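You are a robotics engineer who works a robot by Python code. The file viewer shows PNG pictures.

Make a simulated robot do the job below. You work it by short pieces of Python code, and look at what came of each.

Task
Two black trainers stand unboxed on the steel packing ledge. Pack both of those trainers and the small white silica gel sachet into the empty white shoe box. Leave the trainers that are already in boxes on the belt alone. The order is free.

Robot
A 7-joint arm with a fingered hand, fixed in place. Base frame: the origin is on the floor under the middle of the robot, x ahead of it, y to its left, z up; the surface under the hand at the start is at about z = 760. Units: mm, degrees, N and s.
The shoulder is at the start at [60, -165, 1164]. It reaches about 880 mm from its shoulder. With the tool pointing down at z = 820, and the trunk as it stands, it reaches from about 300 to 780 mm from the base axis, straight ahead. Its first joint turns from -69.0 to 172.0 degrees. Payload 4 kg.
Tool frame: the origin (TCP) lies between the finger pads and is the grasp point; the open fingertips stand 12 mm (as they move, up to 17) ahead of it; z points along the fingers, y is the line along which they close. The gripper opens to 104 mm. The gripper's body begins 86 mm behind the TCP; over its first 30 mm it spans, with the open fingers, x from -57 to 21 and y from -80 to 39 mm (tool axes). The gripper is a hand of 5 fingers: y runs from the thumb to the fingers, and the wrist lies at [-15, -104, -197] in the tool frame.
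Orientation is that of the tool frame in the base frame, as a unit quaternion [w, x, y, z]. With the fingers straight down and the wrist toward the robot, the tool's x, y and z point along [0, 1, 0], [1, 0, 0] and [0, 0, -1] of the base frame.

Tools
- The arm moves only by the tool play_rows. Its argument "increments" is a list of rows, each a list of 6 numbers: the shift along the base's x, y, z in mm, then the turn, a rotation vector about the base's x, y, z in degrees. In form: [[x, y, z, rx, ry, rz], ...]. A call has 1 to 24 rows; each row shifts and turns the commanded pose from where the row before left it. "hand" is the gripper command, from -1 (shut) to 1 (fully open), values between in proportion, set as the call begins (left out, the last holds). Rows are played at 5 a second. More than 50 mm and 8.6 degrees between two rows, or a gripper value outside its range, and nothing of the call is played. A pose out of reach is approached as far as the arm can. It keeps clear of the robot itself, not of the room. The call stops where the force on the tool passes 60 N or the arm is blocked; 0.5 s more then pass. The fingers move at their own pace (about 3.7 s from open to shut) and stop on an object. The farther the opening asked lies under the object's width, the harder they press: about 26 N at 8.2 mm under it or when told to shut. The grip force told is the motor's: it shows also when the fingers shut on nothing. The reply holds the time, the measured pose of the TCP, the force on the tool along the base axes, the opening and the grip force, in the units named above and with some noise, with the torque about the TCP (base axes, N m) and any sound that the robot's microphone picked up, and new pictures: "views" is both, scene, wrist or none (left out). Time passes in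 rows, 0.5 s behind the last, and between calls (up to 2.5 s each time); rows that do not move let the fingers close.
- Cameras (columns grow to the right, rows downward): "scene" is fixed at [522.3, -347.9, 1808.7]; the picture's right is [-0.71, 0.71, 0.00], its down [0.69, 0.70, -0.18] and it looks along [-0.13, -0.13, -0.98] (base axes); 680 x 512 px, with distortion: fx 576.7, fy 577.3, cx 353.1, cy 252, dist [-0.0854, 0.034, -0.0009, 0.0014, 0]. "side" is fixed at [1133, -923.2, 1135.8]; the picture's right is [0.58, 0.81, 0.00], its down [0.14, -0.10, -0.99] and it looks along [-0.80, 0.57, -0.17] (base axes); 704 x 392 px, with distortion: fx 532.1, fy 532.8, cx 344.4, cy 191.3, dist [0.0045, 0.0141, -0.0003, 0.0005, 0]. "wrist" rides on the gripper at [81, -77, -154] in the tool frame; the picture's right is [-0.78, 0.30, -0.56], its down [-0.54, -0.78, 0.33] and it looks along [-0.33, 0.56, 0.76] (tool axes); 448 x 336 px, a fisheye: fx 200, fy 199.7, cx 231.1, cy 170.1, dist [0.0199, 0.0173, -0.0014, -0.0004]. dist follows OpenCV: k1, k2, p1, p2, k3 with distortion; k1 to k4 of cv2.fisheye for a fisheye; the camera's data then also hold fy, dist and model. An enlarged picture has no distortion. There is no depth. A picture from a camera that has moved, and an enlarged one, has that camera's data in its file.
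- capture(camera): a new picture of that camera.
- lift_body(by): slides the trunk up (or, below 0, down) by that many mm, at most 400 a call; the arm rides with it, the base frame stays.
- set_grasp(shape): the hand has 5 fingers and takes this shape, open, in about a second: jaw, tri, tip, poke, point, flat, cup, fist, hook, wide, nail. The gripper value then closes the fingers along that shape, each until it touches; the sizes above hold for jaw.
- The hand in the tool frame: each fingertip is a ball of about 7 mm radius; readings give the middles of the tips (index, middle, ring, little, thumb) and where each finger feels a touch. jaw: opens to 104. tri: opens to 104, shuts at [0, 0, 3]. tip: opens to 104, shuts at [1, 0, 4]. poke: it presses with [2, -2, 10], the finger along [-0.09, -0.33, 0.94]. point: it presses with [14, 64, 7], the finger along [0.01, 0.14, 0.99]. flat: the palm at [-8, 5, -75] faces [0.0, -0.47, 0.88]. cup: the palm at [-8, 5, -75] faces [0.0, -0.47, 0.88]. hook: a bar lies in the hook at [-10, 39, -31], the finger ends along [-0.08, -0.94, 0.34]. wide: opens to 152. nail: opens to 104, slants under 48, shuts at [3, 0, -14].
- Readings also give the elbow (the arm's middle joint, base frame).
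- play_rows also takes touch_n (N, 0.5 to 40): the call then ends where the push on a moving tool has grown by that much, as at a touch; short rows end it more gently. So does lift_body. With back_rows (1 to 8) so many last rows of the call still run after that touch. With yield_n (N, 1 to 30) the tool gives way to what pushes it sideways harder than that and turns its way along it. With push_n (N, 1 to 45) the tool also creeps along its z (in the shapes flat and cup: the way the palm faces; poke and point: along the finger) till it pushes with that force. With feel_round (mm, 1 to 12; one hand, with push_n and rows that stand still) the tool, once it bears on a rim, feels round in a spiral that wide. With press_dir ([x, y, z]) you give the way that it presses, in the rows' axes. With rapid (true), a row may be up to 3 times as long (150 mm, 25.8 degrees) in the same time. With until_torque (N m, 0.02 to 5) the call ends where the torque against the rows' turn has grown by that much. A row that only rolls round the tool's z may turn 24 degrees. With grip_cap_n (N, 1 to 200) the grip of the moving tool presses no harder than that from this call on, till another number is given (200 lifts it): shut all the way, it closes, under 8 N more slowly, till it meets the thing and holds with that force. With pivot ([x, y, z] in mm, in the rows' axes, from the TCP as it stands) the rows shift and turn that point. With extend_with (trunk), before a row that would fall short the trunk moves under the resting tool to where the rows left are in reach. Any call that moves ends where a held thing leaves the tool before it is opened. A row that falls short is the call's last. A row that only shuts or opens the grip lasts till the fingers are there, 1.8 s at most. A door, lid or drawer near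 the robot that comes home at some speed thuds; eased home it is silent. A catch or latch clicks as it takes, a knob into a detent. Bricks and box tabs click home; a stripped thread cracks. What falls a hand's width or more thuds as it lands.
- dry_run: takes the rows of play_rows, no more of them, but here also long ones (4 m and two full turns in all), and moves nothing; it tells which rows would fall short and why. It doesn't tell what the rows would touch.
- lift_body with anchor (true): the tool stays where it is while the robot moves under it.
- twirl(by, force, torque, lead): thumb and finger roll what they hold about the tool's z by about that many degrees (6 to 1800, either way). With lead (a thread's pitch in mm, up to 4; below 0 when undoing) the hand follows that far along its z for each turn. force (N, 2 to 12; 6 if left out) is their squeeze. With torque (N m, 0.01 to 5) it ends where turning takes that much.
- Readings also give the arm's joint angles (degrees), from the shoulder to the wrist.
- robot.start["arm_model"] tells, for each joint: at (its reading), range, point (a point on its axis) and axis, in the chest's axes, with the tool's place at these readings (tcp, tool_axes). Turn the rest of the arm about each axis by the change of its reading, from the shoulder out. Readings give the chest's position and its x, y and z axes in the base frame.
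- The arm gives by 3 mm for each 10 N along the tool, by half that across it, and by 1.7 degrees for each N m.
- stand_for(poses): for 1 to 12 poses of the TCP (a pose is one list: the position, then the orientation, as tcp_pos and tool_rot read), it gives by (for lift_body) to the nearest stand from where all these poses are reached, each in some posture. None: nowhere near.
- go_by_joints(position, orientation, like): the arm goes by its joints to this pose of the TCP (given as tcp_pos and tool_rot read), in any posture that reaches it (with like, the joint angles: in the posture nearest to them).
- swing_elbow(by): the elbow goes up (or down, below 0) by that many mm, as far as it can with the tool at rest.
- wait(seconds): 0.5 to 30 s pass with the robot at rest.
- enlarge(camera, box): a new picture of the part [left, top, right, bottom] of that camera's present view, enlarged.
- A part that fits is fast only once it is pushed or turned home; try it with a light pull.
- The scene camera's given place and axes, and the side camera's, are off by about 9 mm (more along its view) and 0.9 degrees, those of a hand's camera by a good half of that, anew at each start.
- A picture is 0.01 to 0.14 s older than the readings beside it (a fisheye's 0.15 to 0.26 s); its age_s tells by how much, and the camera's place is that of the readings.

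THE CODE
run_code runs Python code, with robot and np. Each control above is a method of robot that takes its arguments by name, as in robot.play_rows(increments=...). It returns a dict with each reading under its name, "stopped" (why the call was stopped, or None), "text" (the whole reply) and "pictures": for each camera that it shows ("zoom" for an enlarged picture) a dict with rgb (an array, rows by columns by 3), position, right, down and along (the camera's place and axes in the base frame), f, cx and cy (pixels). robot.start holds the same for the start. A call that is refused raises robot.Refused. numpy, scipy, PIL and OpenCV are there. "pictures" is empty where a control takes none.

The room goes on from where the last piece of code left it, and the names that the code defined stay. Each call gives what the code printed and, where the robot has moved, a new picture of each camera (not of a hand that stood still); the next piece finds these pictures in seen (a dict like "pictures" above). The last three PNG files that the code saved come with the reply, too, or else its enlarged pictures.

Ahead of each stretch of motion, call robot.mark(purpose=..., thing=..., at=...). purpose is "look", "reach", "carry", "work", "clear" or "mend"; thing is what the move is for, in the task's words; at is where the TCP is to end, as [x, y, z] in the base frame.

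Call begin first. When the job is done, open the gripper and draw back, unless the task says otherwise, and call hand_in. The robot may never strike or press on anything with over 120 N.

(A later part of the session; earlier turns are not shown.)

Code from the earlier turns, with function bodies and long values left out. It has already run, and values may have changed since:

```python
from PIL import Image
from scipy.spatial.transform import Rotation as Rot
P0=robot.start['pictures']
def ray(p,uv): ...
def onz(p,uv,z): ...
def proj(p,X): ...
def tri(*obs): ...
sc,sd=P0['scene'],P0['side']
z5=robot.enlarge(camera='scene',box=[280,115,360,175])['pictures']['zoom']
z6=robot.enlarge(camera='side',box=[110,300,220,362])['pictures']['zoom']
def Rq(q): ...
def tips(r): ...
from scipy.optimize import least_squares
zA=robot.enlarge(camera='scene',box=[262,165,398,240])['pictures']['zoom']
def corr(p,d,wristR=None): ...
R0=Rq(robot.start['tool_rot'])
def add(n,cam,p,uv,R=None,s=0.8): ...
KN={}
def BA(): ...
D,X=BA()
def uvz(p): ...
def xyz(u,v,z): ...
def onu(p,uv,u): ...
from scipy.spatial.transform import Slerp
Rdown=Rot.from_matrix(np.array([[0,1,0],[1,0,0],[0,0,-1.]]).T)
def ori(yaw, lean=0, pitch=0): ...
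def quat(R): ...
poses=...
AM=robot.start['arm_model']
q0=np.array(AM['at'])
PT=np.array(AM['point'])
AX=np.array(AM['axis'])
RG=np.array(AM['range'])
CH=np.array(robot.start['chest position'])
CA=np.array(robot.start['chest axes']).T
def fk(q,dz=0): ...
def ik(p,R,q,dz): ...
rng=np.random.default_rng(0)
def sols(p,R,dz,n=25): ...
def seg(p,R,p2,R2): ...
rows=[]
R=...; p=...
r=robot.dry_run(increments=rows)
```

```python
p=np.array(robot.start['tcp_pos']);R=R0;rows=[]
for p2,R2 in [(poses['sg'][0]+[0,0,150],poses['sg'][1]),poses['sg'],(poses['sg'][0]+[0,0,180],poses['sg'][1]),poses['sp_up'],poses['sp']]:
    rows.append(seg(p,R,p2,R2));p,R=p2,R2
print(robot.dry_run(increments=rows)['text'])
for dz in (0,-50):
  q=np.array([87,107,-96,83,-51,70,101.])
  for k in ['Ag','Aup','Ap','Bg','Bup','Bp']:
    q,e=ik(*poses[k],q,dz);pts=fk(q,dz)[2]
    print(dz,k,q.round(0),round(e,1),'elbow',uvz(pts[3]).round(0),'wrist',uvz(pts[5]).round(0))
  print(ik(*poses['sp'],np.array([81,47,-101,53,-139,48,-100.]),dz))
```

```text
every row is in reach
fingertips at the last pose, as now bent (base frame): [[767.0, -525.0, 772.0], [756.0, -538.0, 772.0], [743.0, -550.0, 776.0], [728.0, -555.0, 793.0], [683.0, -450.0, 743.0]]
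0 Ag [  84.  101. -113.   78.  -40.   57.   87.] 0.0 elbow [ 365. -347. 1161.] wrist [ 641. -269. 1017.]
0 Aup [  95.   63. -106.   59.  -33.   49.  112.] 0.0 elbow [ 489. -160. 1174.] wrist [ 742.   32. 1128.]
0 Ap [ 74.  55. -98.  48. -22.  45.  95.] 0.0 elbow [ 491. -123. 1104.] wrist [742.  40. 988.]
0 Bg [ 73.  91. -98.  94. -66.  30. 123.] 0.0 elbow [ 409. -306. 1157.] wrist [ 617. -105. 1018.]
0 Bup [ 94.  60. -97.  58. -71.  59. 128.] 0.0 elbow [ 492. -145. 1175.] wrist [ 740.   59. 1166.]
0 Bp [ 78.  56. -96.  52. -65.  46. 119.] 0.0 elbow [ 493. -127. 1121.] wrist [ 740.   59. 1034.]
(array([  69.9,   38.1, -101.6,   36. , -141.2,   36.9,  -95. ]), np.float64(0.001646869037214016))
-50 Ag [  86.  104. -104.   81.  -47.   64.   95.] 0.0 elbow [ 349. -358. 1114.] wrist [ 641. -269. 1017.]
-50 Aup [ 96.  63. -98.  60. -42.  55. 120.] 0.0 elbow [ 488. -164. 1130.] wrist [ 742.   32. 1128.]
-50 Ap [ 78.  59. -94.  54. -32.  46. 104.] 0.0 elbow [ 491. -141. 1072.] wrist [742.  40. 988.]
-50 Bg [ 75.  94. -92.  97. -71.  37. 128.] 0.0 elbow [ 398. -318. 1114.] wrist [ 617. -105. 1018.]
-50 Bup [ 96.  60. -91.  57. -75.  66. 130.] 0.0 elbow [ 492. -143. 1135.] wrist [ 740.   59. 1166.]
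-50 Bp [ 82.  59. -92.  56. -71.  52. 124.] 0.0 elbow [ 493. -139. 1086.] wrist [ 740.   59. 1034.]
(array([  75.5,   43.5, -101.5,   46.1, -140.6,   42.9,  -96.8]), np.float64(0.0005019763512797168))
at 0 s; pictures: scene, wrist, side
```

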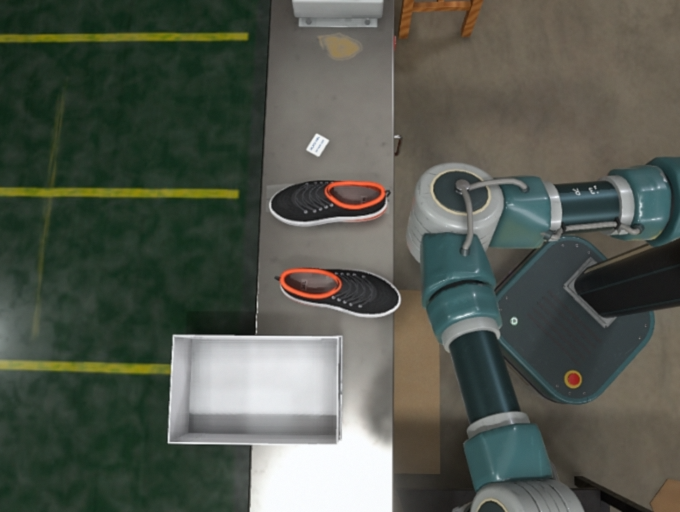

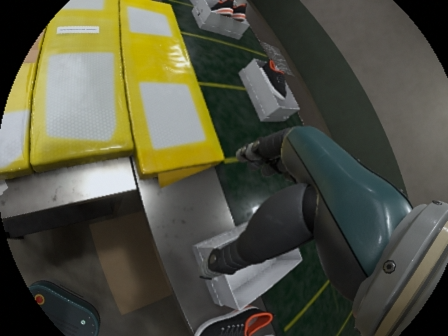

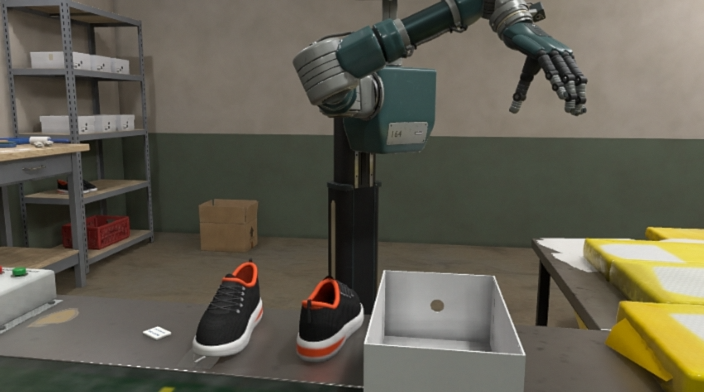

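```python
from math import comb
last=robot.start
def cur(): return np.array(last['tcp_pos'],float),Rq(last['tool_rot'])
def show(r):
    global last
    last=r
    print('stopped',r['stopped'],'t',r['time_s'],'tcp',r['tcp_pos'],'uvz',uvz(r['tcp_pos']),'F(uvz)',uvz(r['force']),'T(uvz)',uvz(r['ft_torque']).round(3).tolist(),'w',r['grip_width'],'gf',r['grasp_force'])
    print('  tips',r['fingertips'],'q',r['joint angles'],'elbow',uvz(r['elbow']))
    ex={k:v for k,v in r.items() if k not in robot.start}
    if ex: print('  ',ex)
    return r
def bez(ctrl,R2,step=42,rot=7.0,r0=0.0,r1=1.0,nmin=2):
    p,R=cur();C=np.array([p]+list(ctrl),float);n=len(C)-1
    t=np.linspace(0,1,400)
    B=sum(comb(n,i)*((1-t)**(n-i)*t**i)[:,None]*C[i] for i in range(n+1))
    L=np.r_[0,np.cumsum(np.linalg.norm(np.diff(B,axis=0),axis=1))]+t*1e-6
    rv=(R2*R.inv()).as_rotvec()
    for N in range(nmin,60):
        w=np.minimum(1,np.minimum(np.arange(N)+1,N-np.arange(N))/3.);s=np.r_[0,np.cumsum(w)]/w.sum()
        P=np.stack([np.interp(s*L[-1],L,B[:,k]) for k in range(3)],1)
        a=np.clip((s-r0)/(r1-r0),0,1)
        rows=np.hstack([np.diff(P,axis=0),np.degrees(np.diff(a)[:,None]*rv)])
        if np.linalg.norm(rows[:,:3],axis=1).max()<=step and np.linalg.norm(rows[:,3:],axis=1).max()<=rot: break
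    return rows.tolist(),P
S=np.mean([X[k] for k in['s_top','s_right','s_bot','s_left']],0);print(S)
Rs=ori(-74.2)
tgt=np.array([S[0],S[1],815])-Rs.apply([3,0,0])
rows,P=bez([tgt+[20,40,190],tgt+[0,0,130],tgt],Rs,step=45,r1=0.85)
print(len(rows));print(uvz(P))
robot.mark(purpose='reach',thing='silica gel sachet',at=[float(S[0]),float(S[1]),765])
show(robot.set_grasp(shape='nail'))
show(robot.play_rows(increments=rows,hand=-0.22))
```

```text
[ 279.3 -681.1  766.7]
20
[[ 530.6  334.3 1133.9]
 [ 533.7  320.8 1130.9]
 [ 539.9  293.8 1124.8]
 [ 549.2  253.4 1115.5]
 [ 558.5  213.  1106. ]
 [ 567.9  172.7 1096.3]
 [ 577.2  132.5 1086.2]
 [ 586.5   92.3 1075.8]
 [ 595.8   52.3 1065. ]
 [ 605.1   12.4 1053.7]
 [ 614.5  -27.3 1041.7]
 [ 623.7  -66.8 1028.8]
 [ 633.  -105.8 1014.7]
 [ 642.2 -144.3  999.1]
 [ 651.2 -181.8  981.1]
 [ 659.9 -217.4  959.7]
 [ 667.7 -249.1  932.6]
 [ 673.8 -272.8  898. ]
 [ 676.9 -284.3  857.4]
 [ 677.6 -286.5  829.2]
 [ 677.6 -286.7  815. ]]
stopped None t 0.9 tcp [611.4, -138.5, 1134.4] uvz [ 530.3  334.4 1134.4] F(uvz) [-0.1 -0.   0.4] T(uvz) [-0.021, 0.021, -0.03] w 98.6 gf 0.1
  tips [[0.5, 58.3, 1.9], [-8.6, -3.9, -41.9], [-25.4, -7.2, -53.5], [-37.5, -8.7, -55.1], [-0.4, -59.0, 2.6]] q [95.7, 41.9, -68.6, 95.4, -112.8, 91.4, -131.2] elbow [ 496.   -37.3 1195.8]
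stopped None t 6.0 tcp [274.8, -680.1, 815.1] uvz [ 675.2 -286.6  815.1] F(uvz) [-0.5  0.2  1. ] T(uvz) [-0.028, 0.0, -0.02] w 41.1 gf 0.0
  tips [[1.5, 27.7, -13.8], [-8.1, -4.6, -47.4], [-24.5, -6.7, -54.9], [-36.8, -8.7, -61.3], [1.1, -28.8, -15.2]] q [77.6, 108.8, -108.8, 95.7, -133.5, 48.1, -92.8] elbow [ 326.7 -370.7 1176.5]
   {"joints allow a turn about the tool's z of": [140.0, -30.0]}
at 6 s; pictures: scene, wrist, side
```

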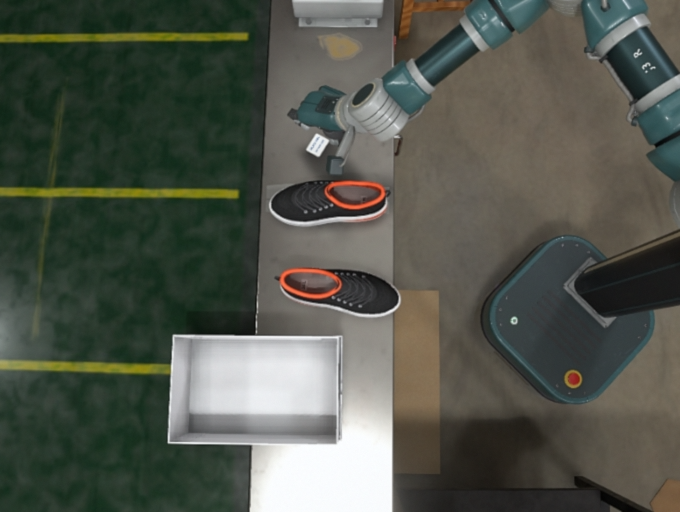

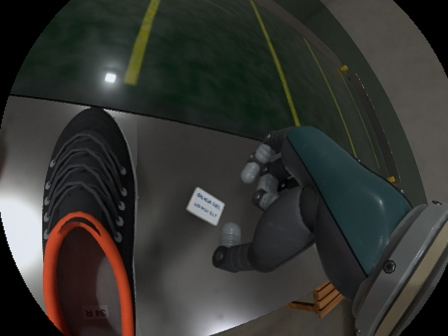

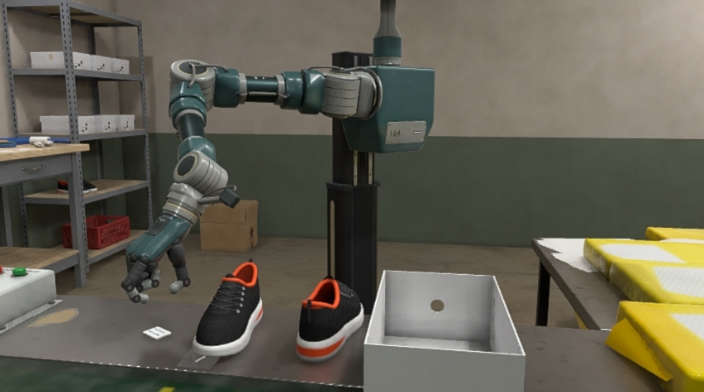

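```python
w1=robot.enlarge(camera='wrist',box=[170,145,280,255])['pictures']['zoom']
w2=robot.enlarge(camera='wrist',box=[30,100,150,260])['pictures']['zoom']
s1=robot.enlarge(camera='side',box=[90,245,230,345])['pictures']['zoom']
r1=last;R1=Rq(r1['tool_rot']);tp1=tips(r1)
print(proj(corr(w1,D['wrist'],R1),[tp1[0],tp1[4]]+[X[k] for k in['s_top','s_right','s_bot','s_left']]))
print(proj(corr(w2,D['wrist'],R1),[X['A_eye1'],X['A_eye5']]))
print(proj(corr(s1,D['side']),[tp1[0],tp1[4]]))
```

```text
[[303.9 132.8]
 [240.  351.3]
 [214.3 250.5]
 [183.5 336.4]
 [ 66.8 275. ]
 [110.7 186.2]]
[[157.3 200.2]
 [112.7 377.4]]
[[272.9 215.8]
 [392.5 175.2]]
at 6 s; pictures: 034_zoom.png, 035_zoom.png, 036_zoom.png
```

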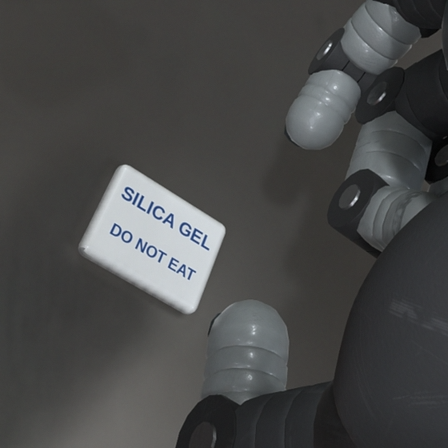

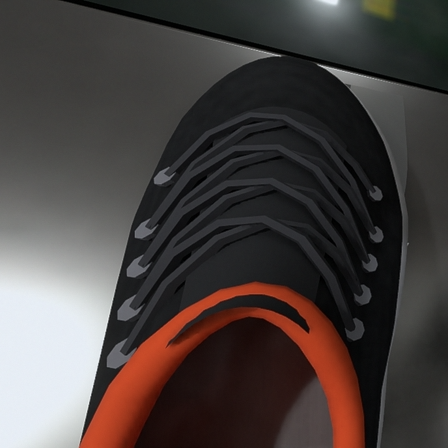

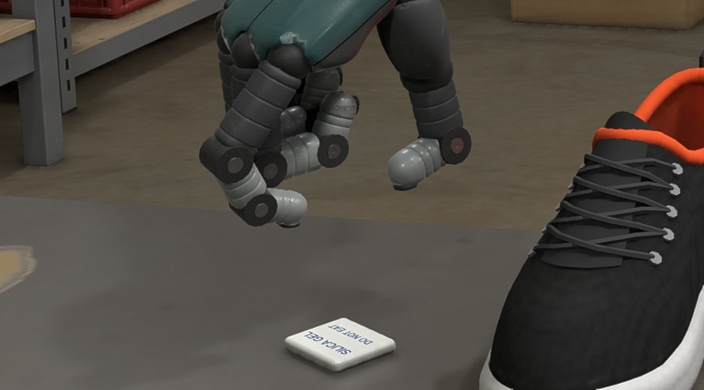

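```python
KN['tip1i']=tp1[0];KN['tip1t']=tp1[4]
add('tip1i','wrist',w1,(314,122),R1,1.0);add('tip1t','wrist',w1,(248,339),R1,1.0)
add('tip1i','side',s1,(290,207),s=1.2);add('tip1t','side',s1,(405,168),s=1.2)
for k,uv in [('s_top',(227,227)),('s_right',(191,316)),('s_bot',(78,249)),('s_left',(120,163))]: add(k,'wrist',w1,uv,R1,1.0)
add('A_eye1','wrist',w2,(163,178),R1,1.0);add('A_eye5','wrist',w2,(118,355),R1,1.0)
add('A_eye1b','wrist',w2,(376,193),R1,1.0);add('A_eye5b','wrist',w2,(355,328),R1,1.0)
add('A_eye1b','scene',zA,(223,163));add('A_eye5b','scene',zA,(350,157))
D,X=BA()
for c in D: print(c,D[c].round(2).tolist())
for n in X: print(n,X[n],uvz(X[n]))
S=np.mean([X[k] for k in['s_top','s_right','s_bot','s_left']],0);print(S,(tp1[0]+tp1[4])/2)
print(np.degrees((R1*Rs.inv()).as_rotvec()))
```

```text
s 37.289937720737825 sig [1.  0.9 1.2 0.9 1.5 4. ]
scene [-4.77, 5.4, 11.1, -0.36, 0.2, 0.54]
side [4.97, 0.63, 0.56, 0.46, 0.27, -0.12]
wrist [-3.09, 3.26, 8.62, 0.05, -0.17, -0.06]
A_eye1 [ 394.4 -592.9  817.8] [ 698.1 -140.3  817.8]
A_eye1b [ 357.4 -629.8  818.9] [ 698.1 -192.6  818.9]
A_eye5 [ 356.1 -564.9  838.1] [ 651.3 -147.6  838.1]
A_eye5b [ 326.7 -594.3  837.8] [ 651.2 -189.2  837.8]
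A_heelcollar [ 276.7 -514.1  852. ] [ 559.1 -167.9  852. ]
A_tab [ 271.2 -508.5  858.9] [ 551.3 -167.8  858.9]
B_e1 [ 442.6 -403.9  816.5] [598.6  27.4 816.5]
B_e5 [ 466.7 -444.9  837.7] [644.6  15.4 837.7]
B_heelcollar [ 507.6 -528.5  852.8] [732.6 -14.8 852.8]
B_tab [ 513.5 -534.4  859.9] [741.  -14.8 859.9]
boxBL [ 820.4 -458.1  876.5] [904.  256.2 876.5]
boxBR [ 627.6 -267.9  876.4] [633.2 254.3 876.4]
boxTL [ 700.4 -579.8  876.6] [905.2  85.2 876.6]
boxTR [ 507.5 -389.6  876.2] [634.3  83.3 876.2]
s_bot [ 294.8 -667.8  764.2] [ 680.7 -263.8  764.2]
s_left [ 302.7 -695.4  765.2] [ 705.8 -277.7  765.2]
s_right [ 256.5 -678.4  764.4] [ 661.1 -298.3  764.4]
s_top [ 264.5 -706.4  764.6] [ 686.5 -312.5  764.6]
tip0i [ 669.4 -133.  1131.2] [ 567.4  379.3 1131.2]
tip0m [ 670.5 -150.  1129.7] [ 580.2  368.  1129.7]
tip0r [ 669.9 -166.6 1134.2] [ 591.5  355.9 1134.2]
tip0l [ 668.2 -181.4 1152.6] [ 600.7  344.2 1152.6]
tip0t [ 552.6 -139.2 1131.5] [ 489.2  292.3 1131.5]
tip1i [ 284.  -706.3  828.8] [ 700.2 -298.7  828.8]
tip1t [ 267.9 -652.2  830.4] [ 650.6 -271.7  830.4]
elcap [ 310.7 -389.1 1227.5] [ 494.9  -55.4 1227.5]
[ 279.6 -687.   764.6] [ 275.9 -679.2  829.6]
[0.1 0.1 0.3]
at 6 s; pictures: none, as the robot has not moved
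```

```python
p,R=cur()
mid=(tp1[0]+tp1[4])/2
tgt=p+np.array([S[0]-mid[0],S[1]-mid[1],772.5-mid[2]])
rows,P=bez([tgt+[0,0,30],tgt],R,step=16)
show(robot.play_rows(increments=rows))
print((tips(last)[0]+tips(last)[4])/2)
w=robot.enlarge(camera='wrist',box=[190,150,300,260])
s=robot.enlarge(camera='side',box=[100,285,220,360])
```

```text
stopped None t 7.6 tcp [277.4, -687.7, 757.4] uvz [ 682.4 -290.1  757.4] F(uvz) [0.6 0.3 0. ] T(uvz) [0.028, -0.014, -0.01] w 41.1 gf 0.1
  tips [[1.5, 27.7, -13.8], [-8.1, -4.6, -47.4], [-24.5, -6.7, -54.9], [-36.8, -8.7, -61.3], [1.1, -28.8, -15.2]] q [75.0, 101.5, -117.1, 88.3, -137.7, 39.8, -82.5] elbow [ 362.9 -349.3 1168.3]
   {"joints allow a turn about the tool's z of": [120.0, -30.0]}
[ 278.5 -686.8  771.9]
at 8 s; pictures: scene, wrist, side, 038_zoom.png, 039_zoom.png
```

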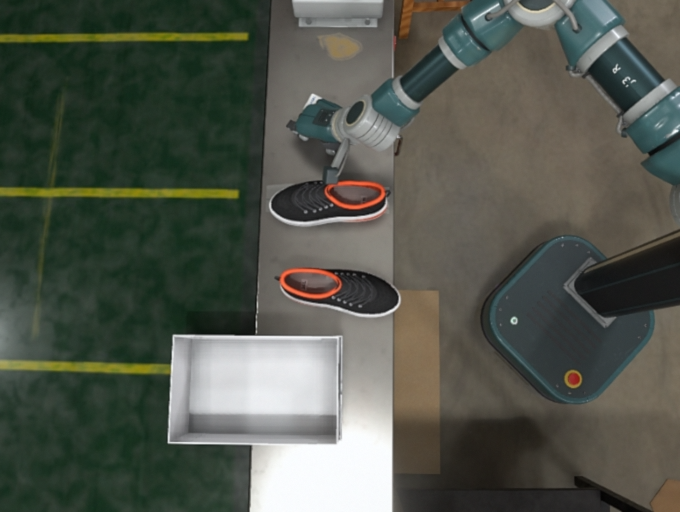

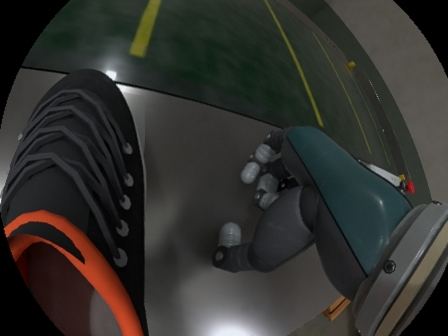

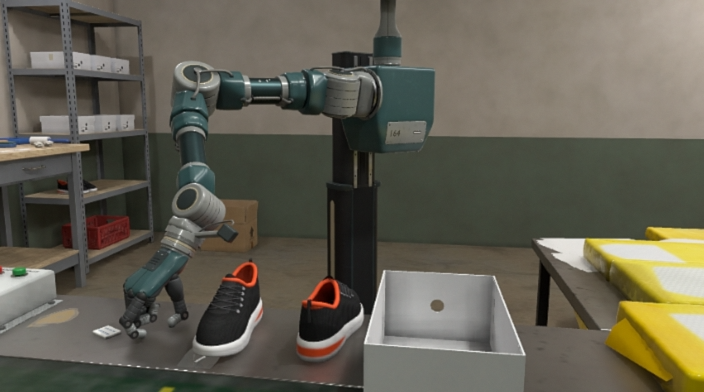

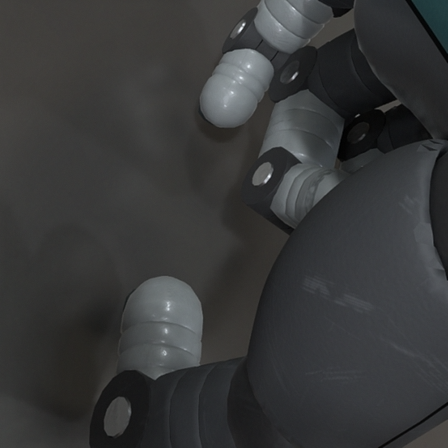

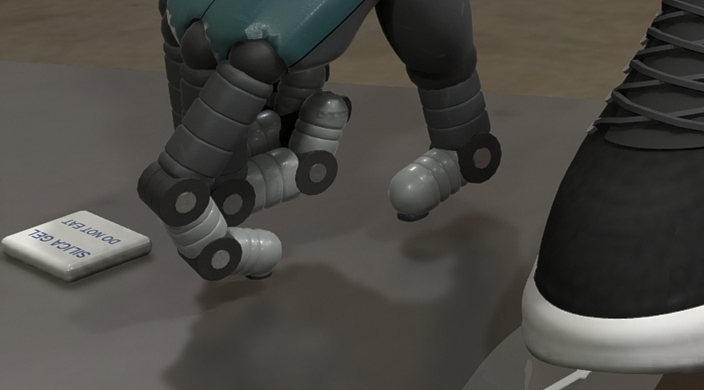

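```python
s2=robot.enlarge(camera='side',box=[55,300,165,362])['pictures']['zoom']
c2=robot.enlarge(camera='scene',box=[275,70,355,130])['pictures']['zoom']
print(last['text'])
a=np.abs(seen['side']['rgb'].astype(int)-P0['side']['rgb'].astype(int)).astype(np.uint8)
b=np.abs(seen['scene']['rgb'].astype(int)-P0['scene']['rgb'].astype(int)).astype(np.uint8)
out=np.zeros((392+512,704,3),np.uint8);out[:392]=a;out[392:,:680]=b
Image.fromarray(s2['rgb']).save('a.png');Image.fromarray(c2['rgb']).save('b.png');Image.fromarray(out).save('d.png')
```

```text
time_s: 7.6
tcp_pos: [277.4, -687.7, 757.4]
tool_rot: [-0.001, 0.99, 0.14, -0.001]
force: [0.6, -0.2, 0.0]
ft_torque: [0.01, -0.03, -0.01]
grip_width: 41.1
grasp_force: 0.1
shape: nail
fingertips: [[1.5, 27.7, -13.8], [-8.1, -4.6, -47.4], [-24.5, -6.7, -54.9], [-36.8, -8.7, -61.3], [1.1, -28.8, -15.2]]
joint angles: [75.0, 101.5, -117.1, 88.3, -137.7, 39.8, -82.5]
elbow: [9.6, -503.6, 1168.3]
joints allow a turn about the tool's z of: [120.0, -30.0]
trunk travel left (down, up): [-659.0, 251.0]
chest position: [1.2, -4.9, 1165.6]
chest axes: [[1.0, 0.0, -0.0006], [0.0, 1.0, 0.0048], [0.0006, -0.0048, 1.0]]
at 8 s; pictures: a.png, b.png, d.png
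```

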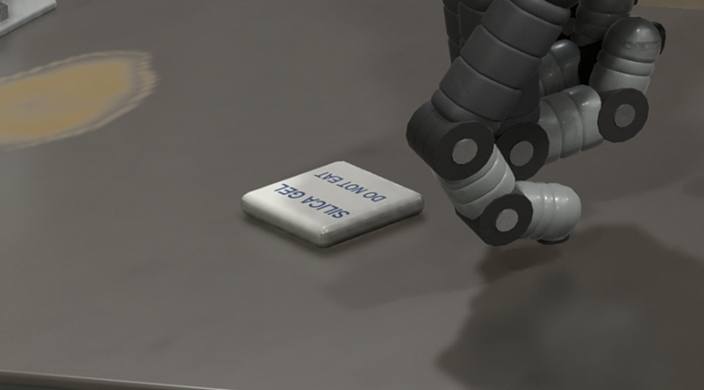

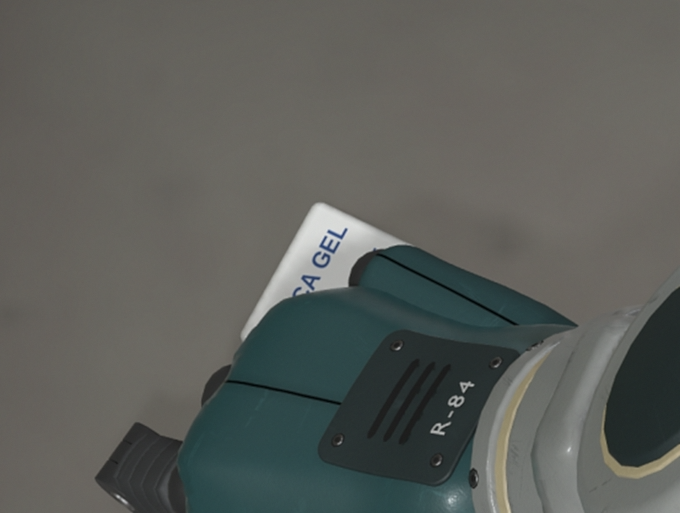

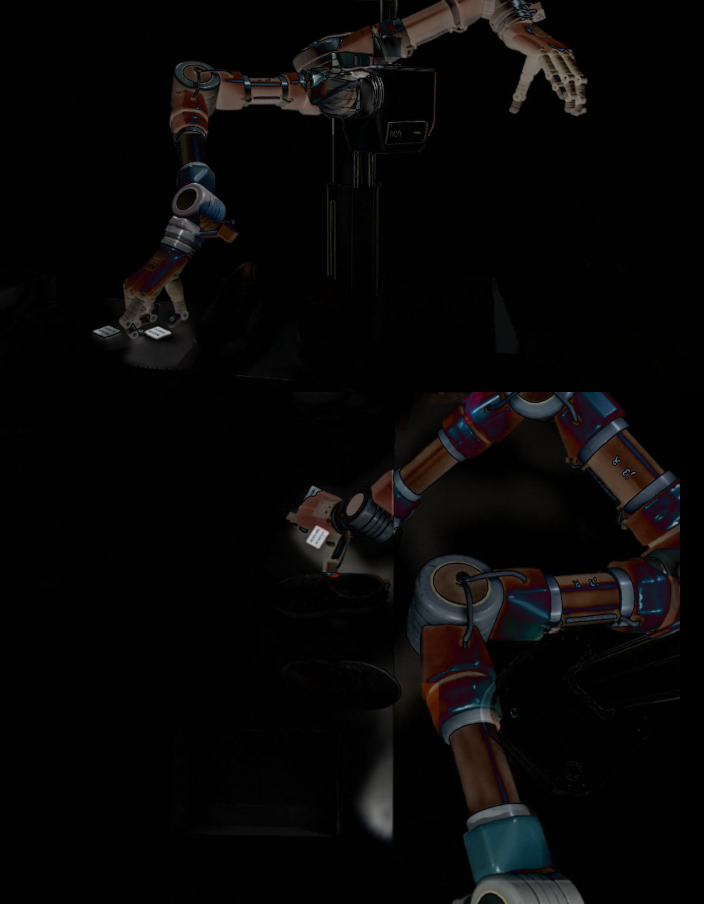

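```python
cs2=corr(s2,D['side']);cc2=corr(c2,D['scene']);cz5=corr(z5,D['scene']);cz6=corr(z6,D['side'])
d_sc=onz(cc2,(317,201),764.6)-onz(cz5,(311,157),764.6);print('scene shift',d_sc,uvz(d_sc))
old=[(211,203),(305,166),(392,207),(295,240)];new=[(241,198),(340,160),(424,199),(323,233)]
N=[]
for a,b in zip(old,new):
    d=onz(cs2,b,764.6)-onz(cz6,a,764.6);print(d,uvz(d));N.append(onz(cs2,b,764.6))
e=onz(cc2,(243,330),764.6)-onz(cc2,(312,207),764.6);e0=onz(cz5,(226,288),764.6)-onz(cz5,(305,162),764.6)
print(np.degrees(np.arctan2(e[1],e[0])),np.degrees(np.arctan2(e0[1],e0[0])))
print('control box',uvz(onz(corr(sc,D['scene']),(298,27),762)),uvz(onz(corr(sc,D['scene']),(378,28),762)))
```

```text
scene shift [-51.9 -67.1   0. ] [ 10.8 -84.1   0. ]
[-51.4 -66.7   0. ] [ 10.8 -83.5   0. ]
[-52.7 -67.2   0. ] [ 10.2 -84.8   0. ]
[-52.9 -65.6   0. ] [  9.  -83.7   0. ]
[-51.6 -65.2  -0. ] [  9.6 -82.6  -0. ]
18.669022217642457 15.526415260130578
control box [ 730.5 -545.4  762. ] [ 566.8 -544.1  762. ]
at 8 s; pictures: none, as the robot has not moved
```

```python
S2=S+np.array([-52.2,-66.5,0])
p,R=cur();tp=tips(last);mid=(tp[0]+tp[4])/2
tgt=p+np.array([S2[0]-mid[0],S2[1]-mid[1],772-mid[2]])
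robot.mark(purpose='reach',thing='silica gel sachet',at=[float(x) for x in tgt])
rows,P=bez([p+[0,0,32],tgt+[0,0,40],tgt],ori(-73),step=24)
print(uvz(P))
show(robot.play_rows(increments=rows))
print((tips(last)[0]+tips(last)[4])/2,S2)
w3=robot.enlarge(camera='wrist',box=[190,150,300,260])['pictures']['zoom']
s3=robot.enlarge(camera='side',box=[50,285,170,360])['pictures']['zoom']
```

```text
[[ 682.4 -290.1  757.4]
 [ 682.6 -291.6  764.6]
 [ 683.9 -301.3  775.4]
 [ 686.6 -321.7  783.2]
 [ 689.5 -343.5  784. ]
 [ 692.2 -364.   776.6]
 [ 693.3 -372.4  764.8]
 [ 693.4 -373.4  757.5]]
stopped None t 9.2 tcp [226.9, -755.3, 757.6] uvz [ 694.5 -373.6  757.6] F(uvz) [-0.7 -0.8  0.2] T(uvz) [-0.007, -0.007, -0.01] w 41.1 gf 0.0
  tips [[1.5, 27.7, -13.8], [-8.1, -4.6, -47.4], [-24.5, -6.7, -54.9], [-36.8, -8.7, -61.3], [1.1, -28.8, -15.2]] q [73.1, 103.2, -119.7, 76.2, -127.2, 26.6, -95.3] elbow [ 354.3 -353.6 1174.5]
   {"joints allow a turn about the tool's z of": [100.0, -10.0]}
[ 227.9 -754.4  772.1] [ 227.4 -753.5  764.6]
at 9 s; pictures: scene, wrist, side, 044_zoom.png, 045_zoom.png
```

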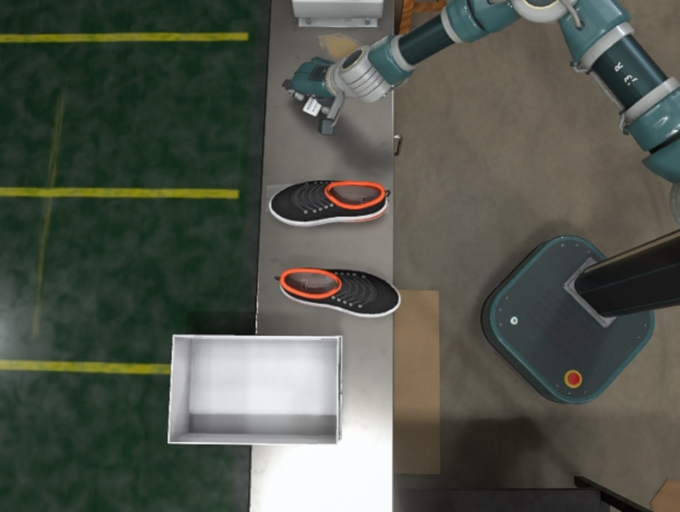

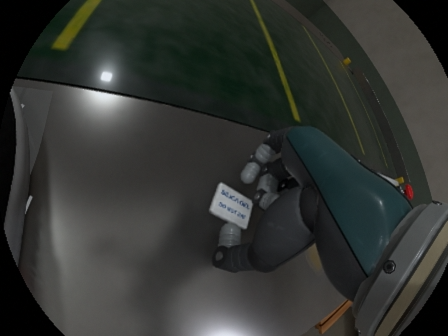

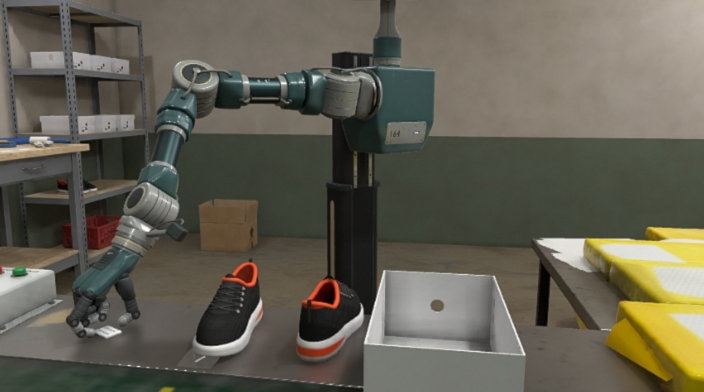

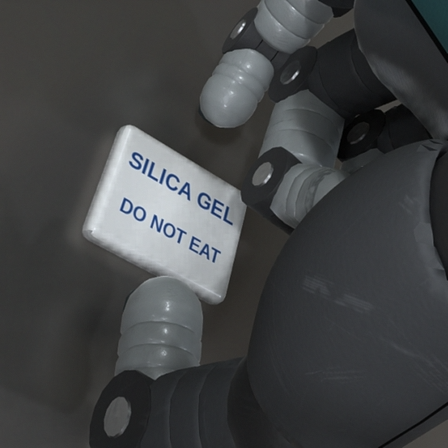

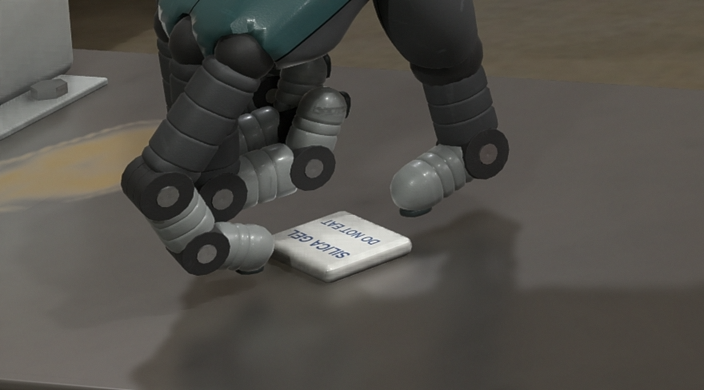

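```python
ZR=[0,0,0,0,0,0]
show(robot.play_rows(increments=[[0,0,-1.5,0,0,0]]*6,touch_n=2.5))
if last['stopped']:
    show(robot.play_rows(increments=[ZR]*6,hand=-1,grip_cap_n=5,push_n=3))
w3=robot.enlarge(camera='wrist',box=[190,150,300,260])['pictures']['zoom']
s3=robot.enlarge(camera='side',box=[50,285,170,360])['pictures']['zoom']
```

```text
stopped stopped in row 6: the force on the tool changed by as much as was asked; the commanded pose now lies on the row's line, as far along as the tool got t 10.9 tcp [227.5, -755.8, 754.3] uvz [ 695.3 -373.6  754.3] F(uvz) [-0.5 -1.2  0.7] T(uvz) [-0.007, -0.049, 0.0] w 41.5 gf 0.2
  tips [[1.5, 27.7, -13.8], [-8.1, -4.6, -47.4], [-24.5, -6.7, -54.9], [-36.8, -8.7, -61.3], [1.1, -28.8, -15.2]] q [72.9, 102.3, -120.7, 75.4, -128.0, 25.8, -93.6] elbow [ 355.5 -350.  1172. ]
   {'touch': [[5.2, 24.2, -5.4], None, None, None, None], "joints allow a turn about the tool's z of": [100.0, -10.0], 'stopped in row 6': "the force on the tool changed by as much as was asked; the commanded pose now lies on the row's line, as far along as the tool got"}
stopped None t 13.8 tcp [227.1, -754.2, 753.5] uvz [ 693.9 -372.7  753.5] F(uvz) [-1.1  0.2  2.6] T(uvz) [0.014, -0.014, 0.0] w 22.8 gf 4.9
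  tips [[3.2, 17.8, -14.4], [-8.1, -2.9, -56.6], [-25.3, -6.4, -63.8], [-37.1, -6.4, -68.4], [1.6, -21.7, -15.1]] q [72.8, 102.3, -120.7, 75.5, -128.0, 25.7, -93.5] elbow [ 355.5 -350.  1172. ]
   {'mean force': [-0.46, 0.48, 3.32], 'touch': [[1.7, 12.9, -10.3], None, None, None, [1.5, -15.0, -10.0]], "joints allow a turn about the tool's z of": [100.0, -10.0]}
at 14 s; pictures: scene, wrist, side, 049_zoom.png, 050_zoom.png
```

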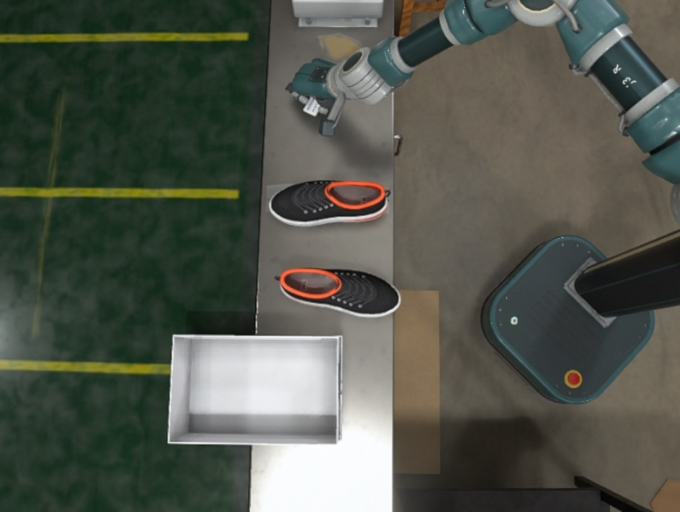

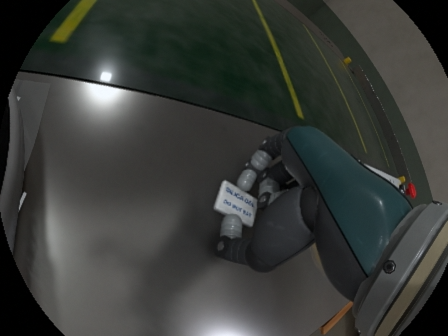

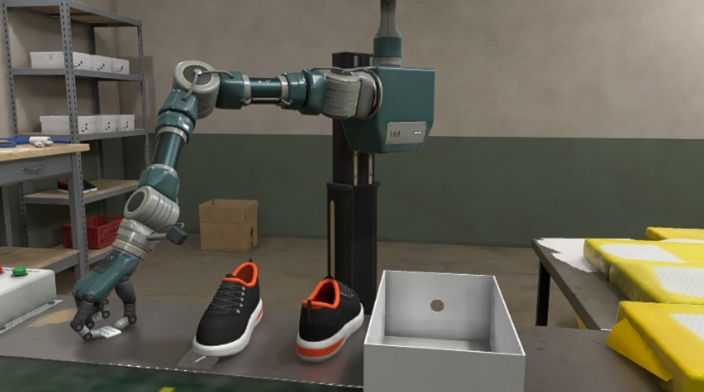

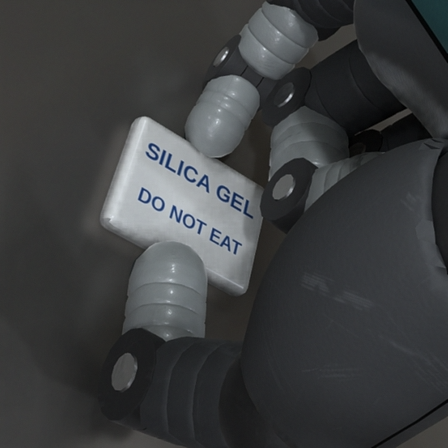

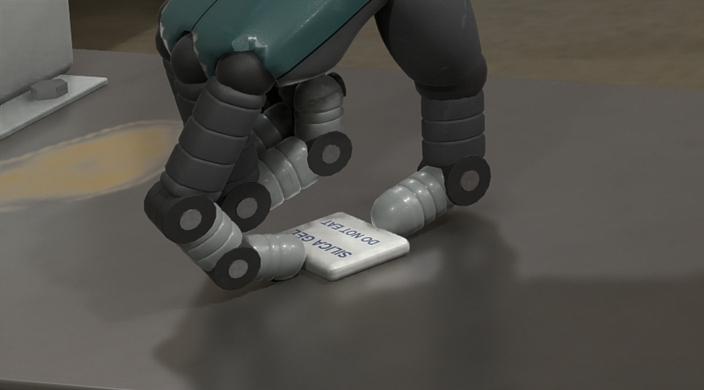

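```python
def ontool(p,uv,r,x):
    R=Rq(r['tool_rot']);o,d=ray(p,uv);o=R.inv().apply(o-r['tcp_pos']);d=R.inv().apply(d);return o+d*(x-o[0])/d[0]
for n,uv in [('DIP',(237,268)),('PIP',(190,218)),('IP',(469,180))]: print(n,ontool(corr(s3,D['side']),uv,last,11))
print('tip',ontool(corr(s3,D['side']),(283,255),last,3.2),ontool(corr(s3,D['side']),(395,211),last,1.6))
robot.mark(purpose='carry',thing='silica gel sachet',at=[float(x) for x in xyz(843,172,765)])
show(robot.play_rows(increments=[[0,0,8,0,0,0]]*4))
if last['grip_width']>18 and not last['stopped']:
    p,R=cur();tgt=xyz(835,172,925)
    rows,P=bez([p+[0,0,200],xyz(720,-300,990),xyz(820,120,985),tgt],ori(-45,13),step=42)
    print(uvz(P))
    show(robot.play_rows(increments=rows))
```

```text
DIP [ 11.   35.8 -17.4]
PIP [ 11.   48.7 -37.8]
IP [ 11.  -41.5 -21. ]
tip [  3.2  17.5 -13.2] [  1.6 -20.7 -14.7]
stopped None t 15.0 tcp [227.4, -754.8, 785.2] uvz [ 694.5 -372.9  785.2] F(uvz) [-0.6 -0.   0.4] T(uvz) [0.014, 0.014, -0.05] w 22.5 gf 5.1
  tips [[2.6, 18.8, -13.4], [-8.1, -2.9, -56.6], [-25.3, -6.4, -63.8], [-37.1, -6.4, -68.4], [1.6, -21.7, -15.1]] q [71.6, 106.3, -113.6, 79.1, -124.6, 30.1, -100.6] elbow [ 339.  -365.  1178.9]
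   {'touch': [[1.1, 12.2, -10.3], None, None, None, [1.5, -15.6, -10.1]], "joints allow a turn about the tool's z of": [100.0, -10.0]}
[[ 694.5 -372.9  785.2]
 [ 694.6 -372.8  798.7]
 [ 695.  -371.4  825.6]
 [ 697.  -365.   865.3]
 [ 701.5 -349.4  902.1]
 [ 709.  -322.4  930.9]
 [ 718.3 -288.   949.7]
 [ 728.2 -250.6  961.2]
 [ 738.1 -212.   968. ]
 [ 748.1 -173.1  971.9]
 [ 758.  -134.   973.6]
 [ 767.9  -94.8  973.8]
 [ 777.7  -55.6  972.5]
 [ 787.5  -16.5  970.1]
 [ 797.2   22.5  966.3]
 [ 806.9   61.4  961.2]
 [ 816.5  100.   954.1]
 [ 826.   137.9  943.9]
 [ 832.2  161.8  933.2]
 [ 835.   172.   925. ]]
stopped None t 19.6 tcp [712.7, -468.0, 923.8] uvz [834.9 173.  923.8] F(uvz) [ 0.4 -0.4 -0.8] T(uvz) [-0.021, 0.007, 0.0] w 22.5 gf 5.2
  tips [[2.6, 18.8, -13.4], [-8.1, -2.9, -56.6], [-25.3, -6.4, -63.8], [-37.1, -6.4, -68.4], [1.6, -21.7, -15.1]] q [75.7, 52.0, -77.2, 65.1, -144.6, 63.9, -110.8] elbow [ 495.  -101.8 1109.9]
   {'touch': [[0.9, 13.2, -9.7], None, None, None, [0.8, -15.3, -10.7]], "joints allow a turn about the tool's z of": [60.0, -40.0]}
at 20 s; pictures: scene, wrist, side
```

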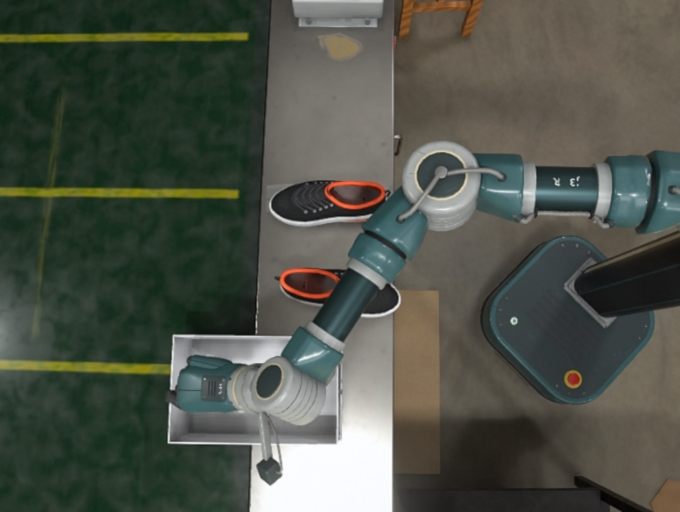

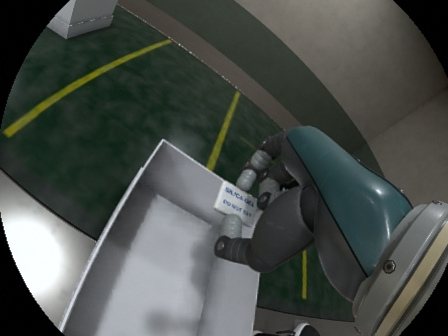

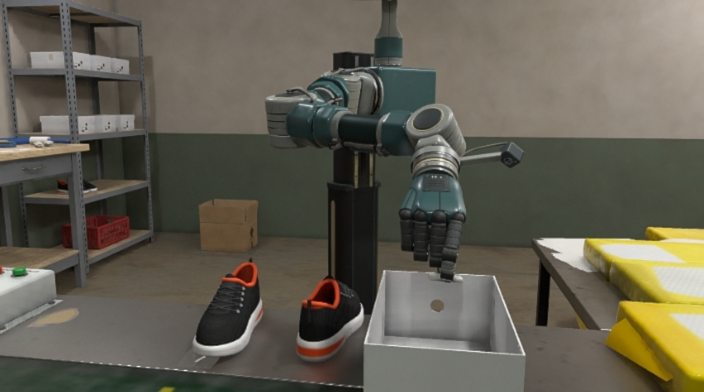

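```python
r4=last;R4=Rq(r4['tool_rot']);tp4=tips(r4)
w4=robot.enlarge(camera='wrist',box=[120,120,240,240])['pictures']['zoom']
s4=robot.enlarge(camera='side',box=[330,95,560,295])['pictures']['zoom']
c4=robot.enlarge(camera='scene',box=[150,320,370,495])['pictures']['zoom']
print(proj(corr(w4,D['wrist'],R4),[X['boxBL'],X['boxBL']+xyz(-2,-2,-112)]))
print(proj(corr(s4,D['side']),[tp4[0],tp4[4]]))
print(proj(corr(c4,D['scene']),[r4['tcp_pos']+R4.apply(x) for x in([3,57,-38],[81,-77,-154])]))
```

```text
[[184.7  80.1]
 [ 90.3 230. ]]
[[358.4 354. ]
 [354.3 345.5]]
[[ 69.6 220. ]
 [348.3 415.6]]
at 20 s; pictures: 055_zoom.png, 056_zoom.png, 057_zoom.png
```

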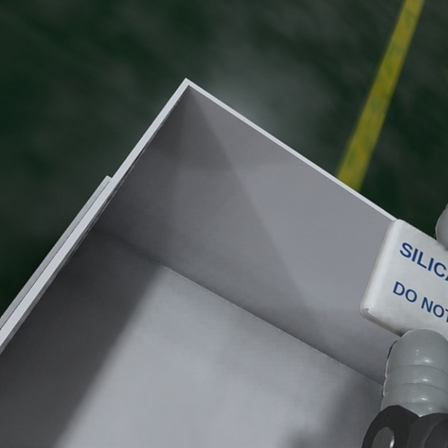

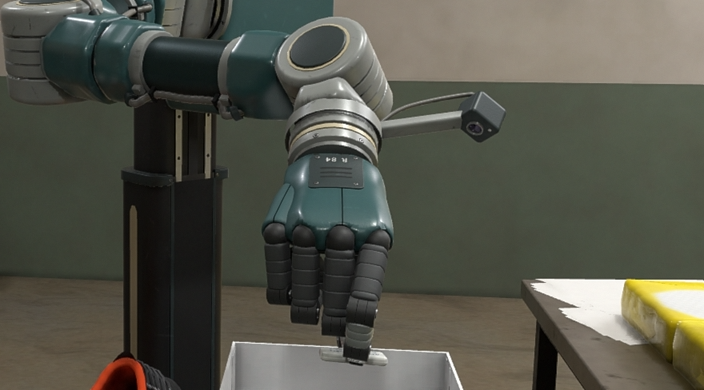

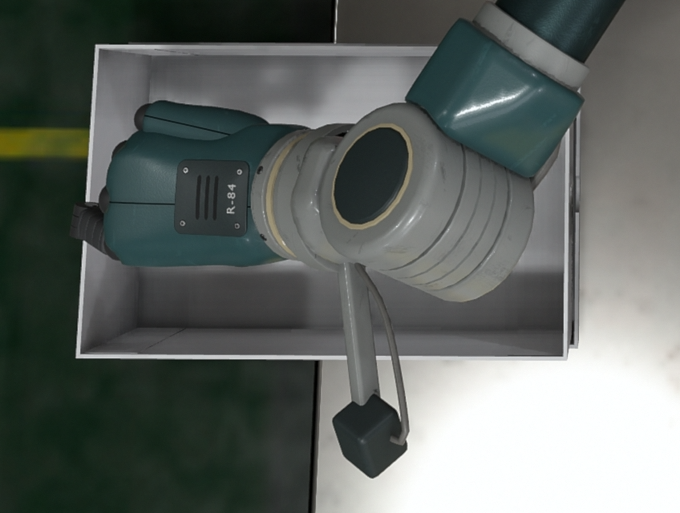

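```python
p,R=cur();tgt=xyz(845,174,770)
rows,P=bez([xyz(840,174,860),tgt],ori(-45,12),step=32)
show(robot.play_rows(increments=rows))
if not last['stopped'] and np.linalg.norm(last['force'])<2.5:
    show(robot.play_rows(increments=[[0,0,-2,0,0,0]]*6,touch_n=2.0))
w=robot.enlarge(camera='wrist',box=[160,110,320,280])
```

```text
stopped None t 21.4 tcp [719.4, -474.6, 769.8] uvz [844.3 173.1 769.8] F(uvz) [0.  0.1 0.1] T(uvz) [-0.021, 0.007, 0.01] w 22.5 gf 4.9
  tips [[2.6, 18.8, -13.4], [-8.1, -2.9, -56.6], [-25.3, -6.4, -63.8], [-37.1, -6.4, -68.4], [1.6, -21.7, -15.1]] q [64.3, 41.4, -80.2, 44.5, -149.5, 46.6, -103.6] elbow [ 479.7  -50.5 1049.3]
   {'touch': [[0.3, 13.4, -10.1], None, None, None, [0.4, -15.5, -10.8]], "joints allow a turn about the tool's z of": [30.0, -30.0]}
stopped stopped in row 4: the force on the tool changed by as much as was asked; the commanded pose now lies on the row's line, as far along as the tool got t 22.7 tcp [719.6, -474.6, 766.5] uvz [844.4 173.2 766.5] F(uvz) [0.1 0.3 0.8] T(uvz) [0.0, 0.085, 0.0] w 23.7 gf 5.3
  tips [[3.3, 18.6, -14.5], [-8.1, -2.9, -56.6], [-24.7, -4.9, -63.2], [-37.1, -5.4, -70.7], [1.6, -21.7, -15.1]] q [64.1, 40.7, -80.3, 43.3, -149.4, 45.9, -103.7] elbow [ 481.3  -49.2 1050.7]
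   {'touch': [[-0.1, 12.8, -9.8], None, None, None, [0.6, -15.8, -11.0]], "joints allow a turn about the tool's z of": [30.0, -30.0], 'stopped in row 4': "the force on the tool changed by as much as was asked; the commanded pose now lies on the row's line, as far along as the tool got"}
at 23 s; pictures: scene, wrist, side, 060_zoom.png
```

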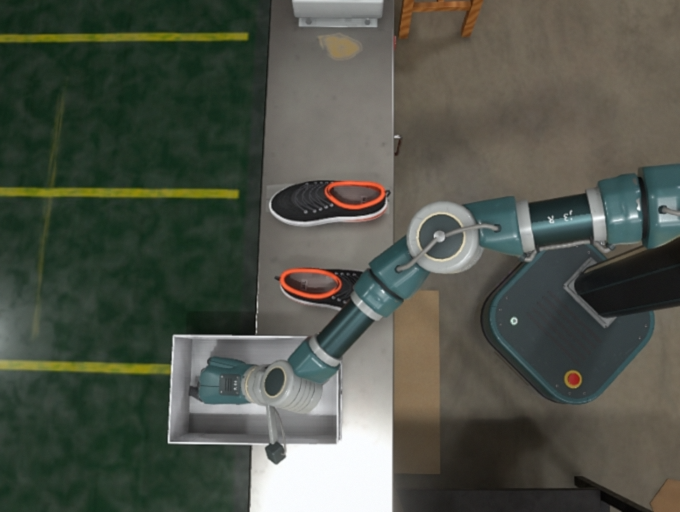

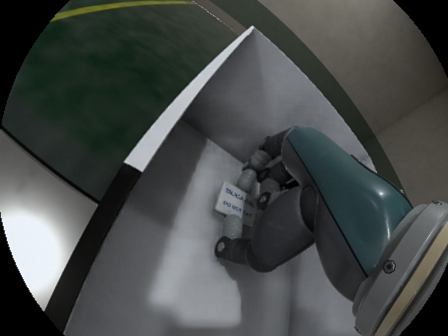

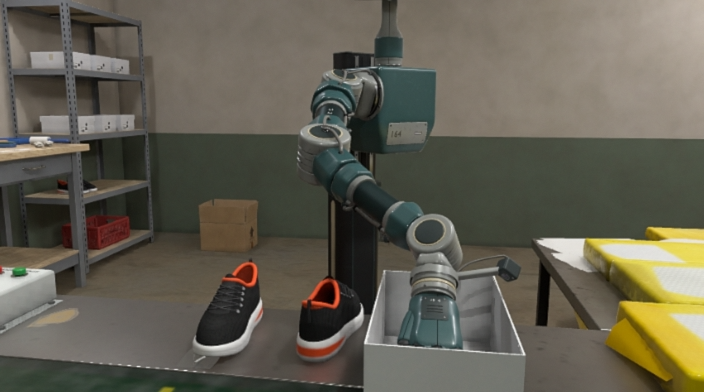

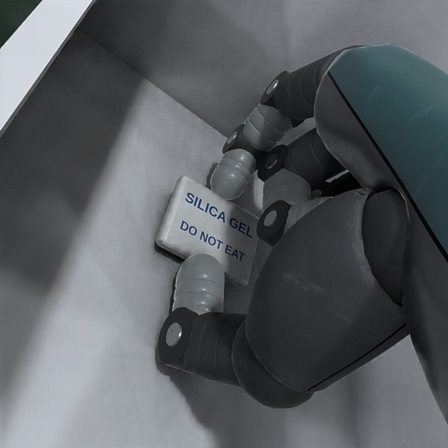

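```python
up=xyz(780,140,1000)
robot.mark(purpose='clear',thing='silica gel sachet',at=[float(x) for x in up])
show(robot.play_rows(increments=[[0,0,0.5,0,0,0],ZR],hand=-0.36))
p,R=cur()
rows,P=bez([xyz(842,173,860),xyz(835,173,960),up],ori(-35,3),step=38,r0=0.55)
print(uvz(P))
if not any(last.get('touch') or []) or last['grasp_force']<1:
    show(robot.play_rows(increments=rows))
c5=robot.enlarge(camera='scene',box=[150,310,370,470])['pictures']['zoom']
```

```text
stopped None t 23.8 tcp [720.1, -473.8, 766.5] uvz [844.2 174.2 766.5] F(uvz) [0.5 0.8 2.1] T(uvz) [-0.021, 0.106, 0.0] w 34.4 gf 0.0
  tips [[2.3, 22.4, -13.6], [-8.1, -2.9, -56.6], [-24.7, -4.9, -63.2], [-37.1, -5.4, -70.7], [0.9, -25.6, -14.8]] q [64.1, 40.7, -80.3, 43.3, -149.3, 46.0, -103.8] elbow [ 481.3  -49.2 1050.7]
   {'touch': [None, None, None, None, [-0.1, -49.3, -12.4]], "joints allow a turn about the tool's z of": [30.0, -30.0]}
[[ 844.2  174.2  766.5]
 [ 843.9  174.   778.6]
 [ 843.   173.7  802.8]
 [ 840.8  172.9  839. ]
 [ 836.8  171.3  875.1]
 [ 830.2  168.2  910.7]
 [ 819.6  162.8  944.9]
 [ 803.3  153.7  975.9]
 [ 788.5  145.1  993. ]
 [ 780.   140.  1000. ]]
stopped None t 26.0 tcp [648.7, -453.7, 1000.9] uvz [ 779.5  137.9 1000.9] F(uvz) [-0.9  0.2  0.5] T(uvz) [0.014, -0.014, 0.02] w 33.3 gf 0.1
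  tips [[1.9, 22.8, -14.2], [-9.4, -3.5, -46.6], [-24.9, -7.6, -54.9], [-35.7, -8.2, -62.2], [1.8, -24.9, -14.9]] q [82.5, 62.7, -73.5, 78.5, -126.5, 72.6, -127.8] elbow [ 487.2 -160.4 1144.9]
   {"joints allow a turn about the tool's z of": [90.0, -30.0]}
at 26 s; pictures: scene, wrist, side, 064_zoom.png
```

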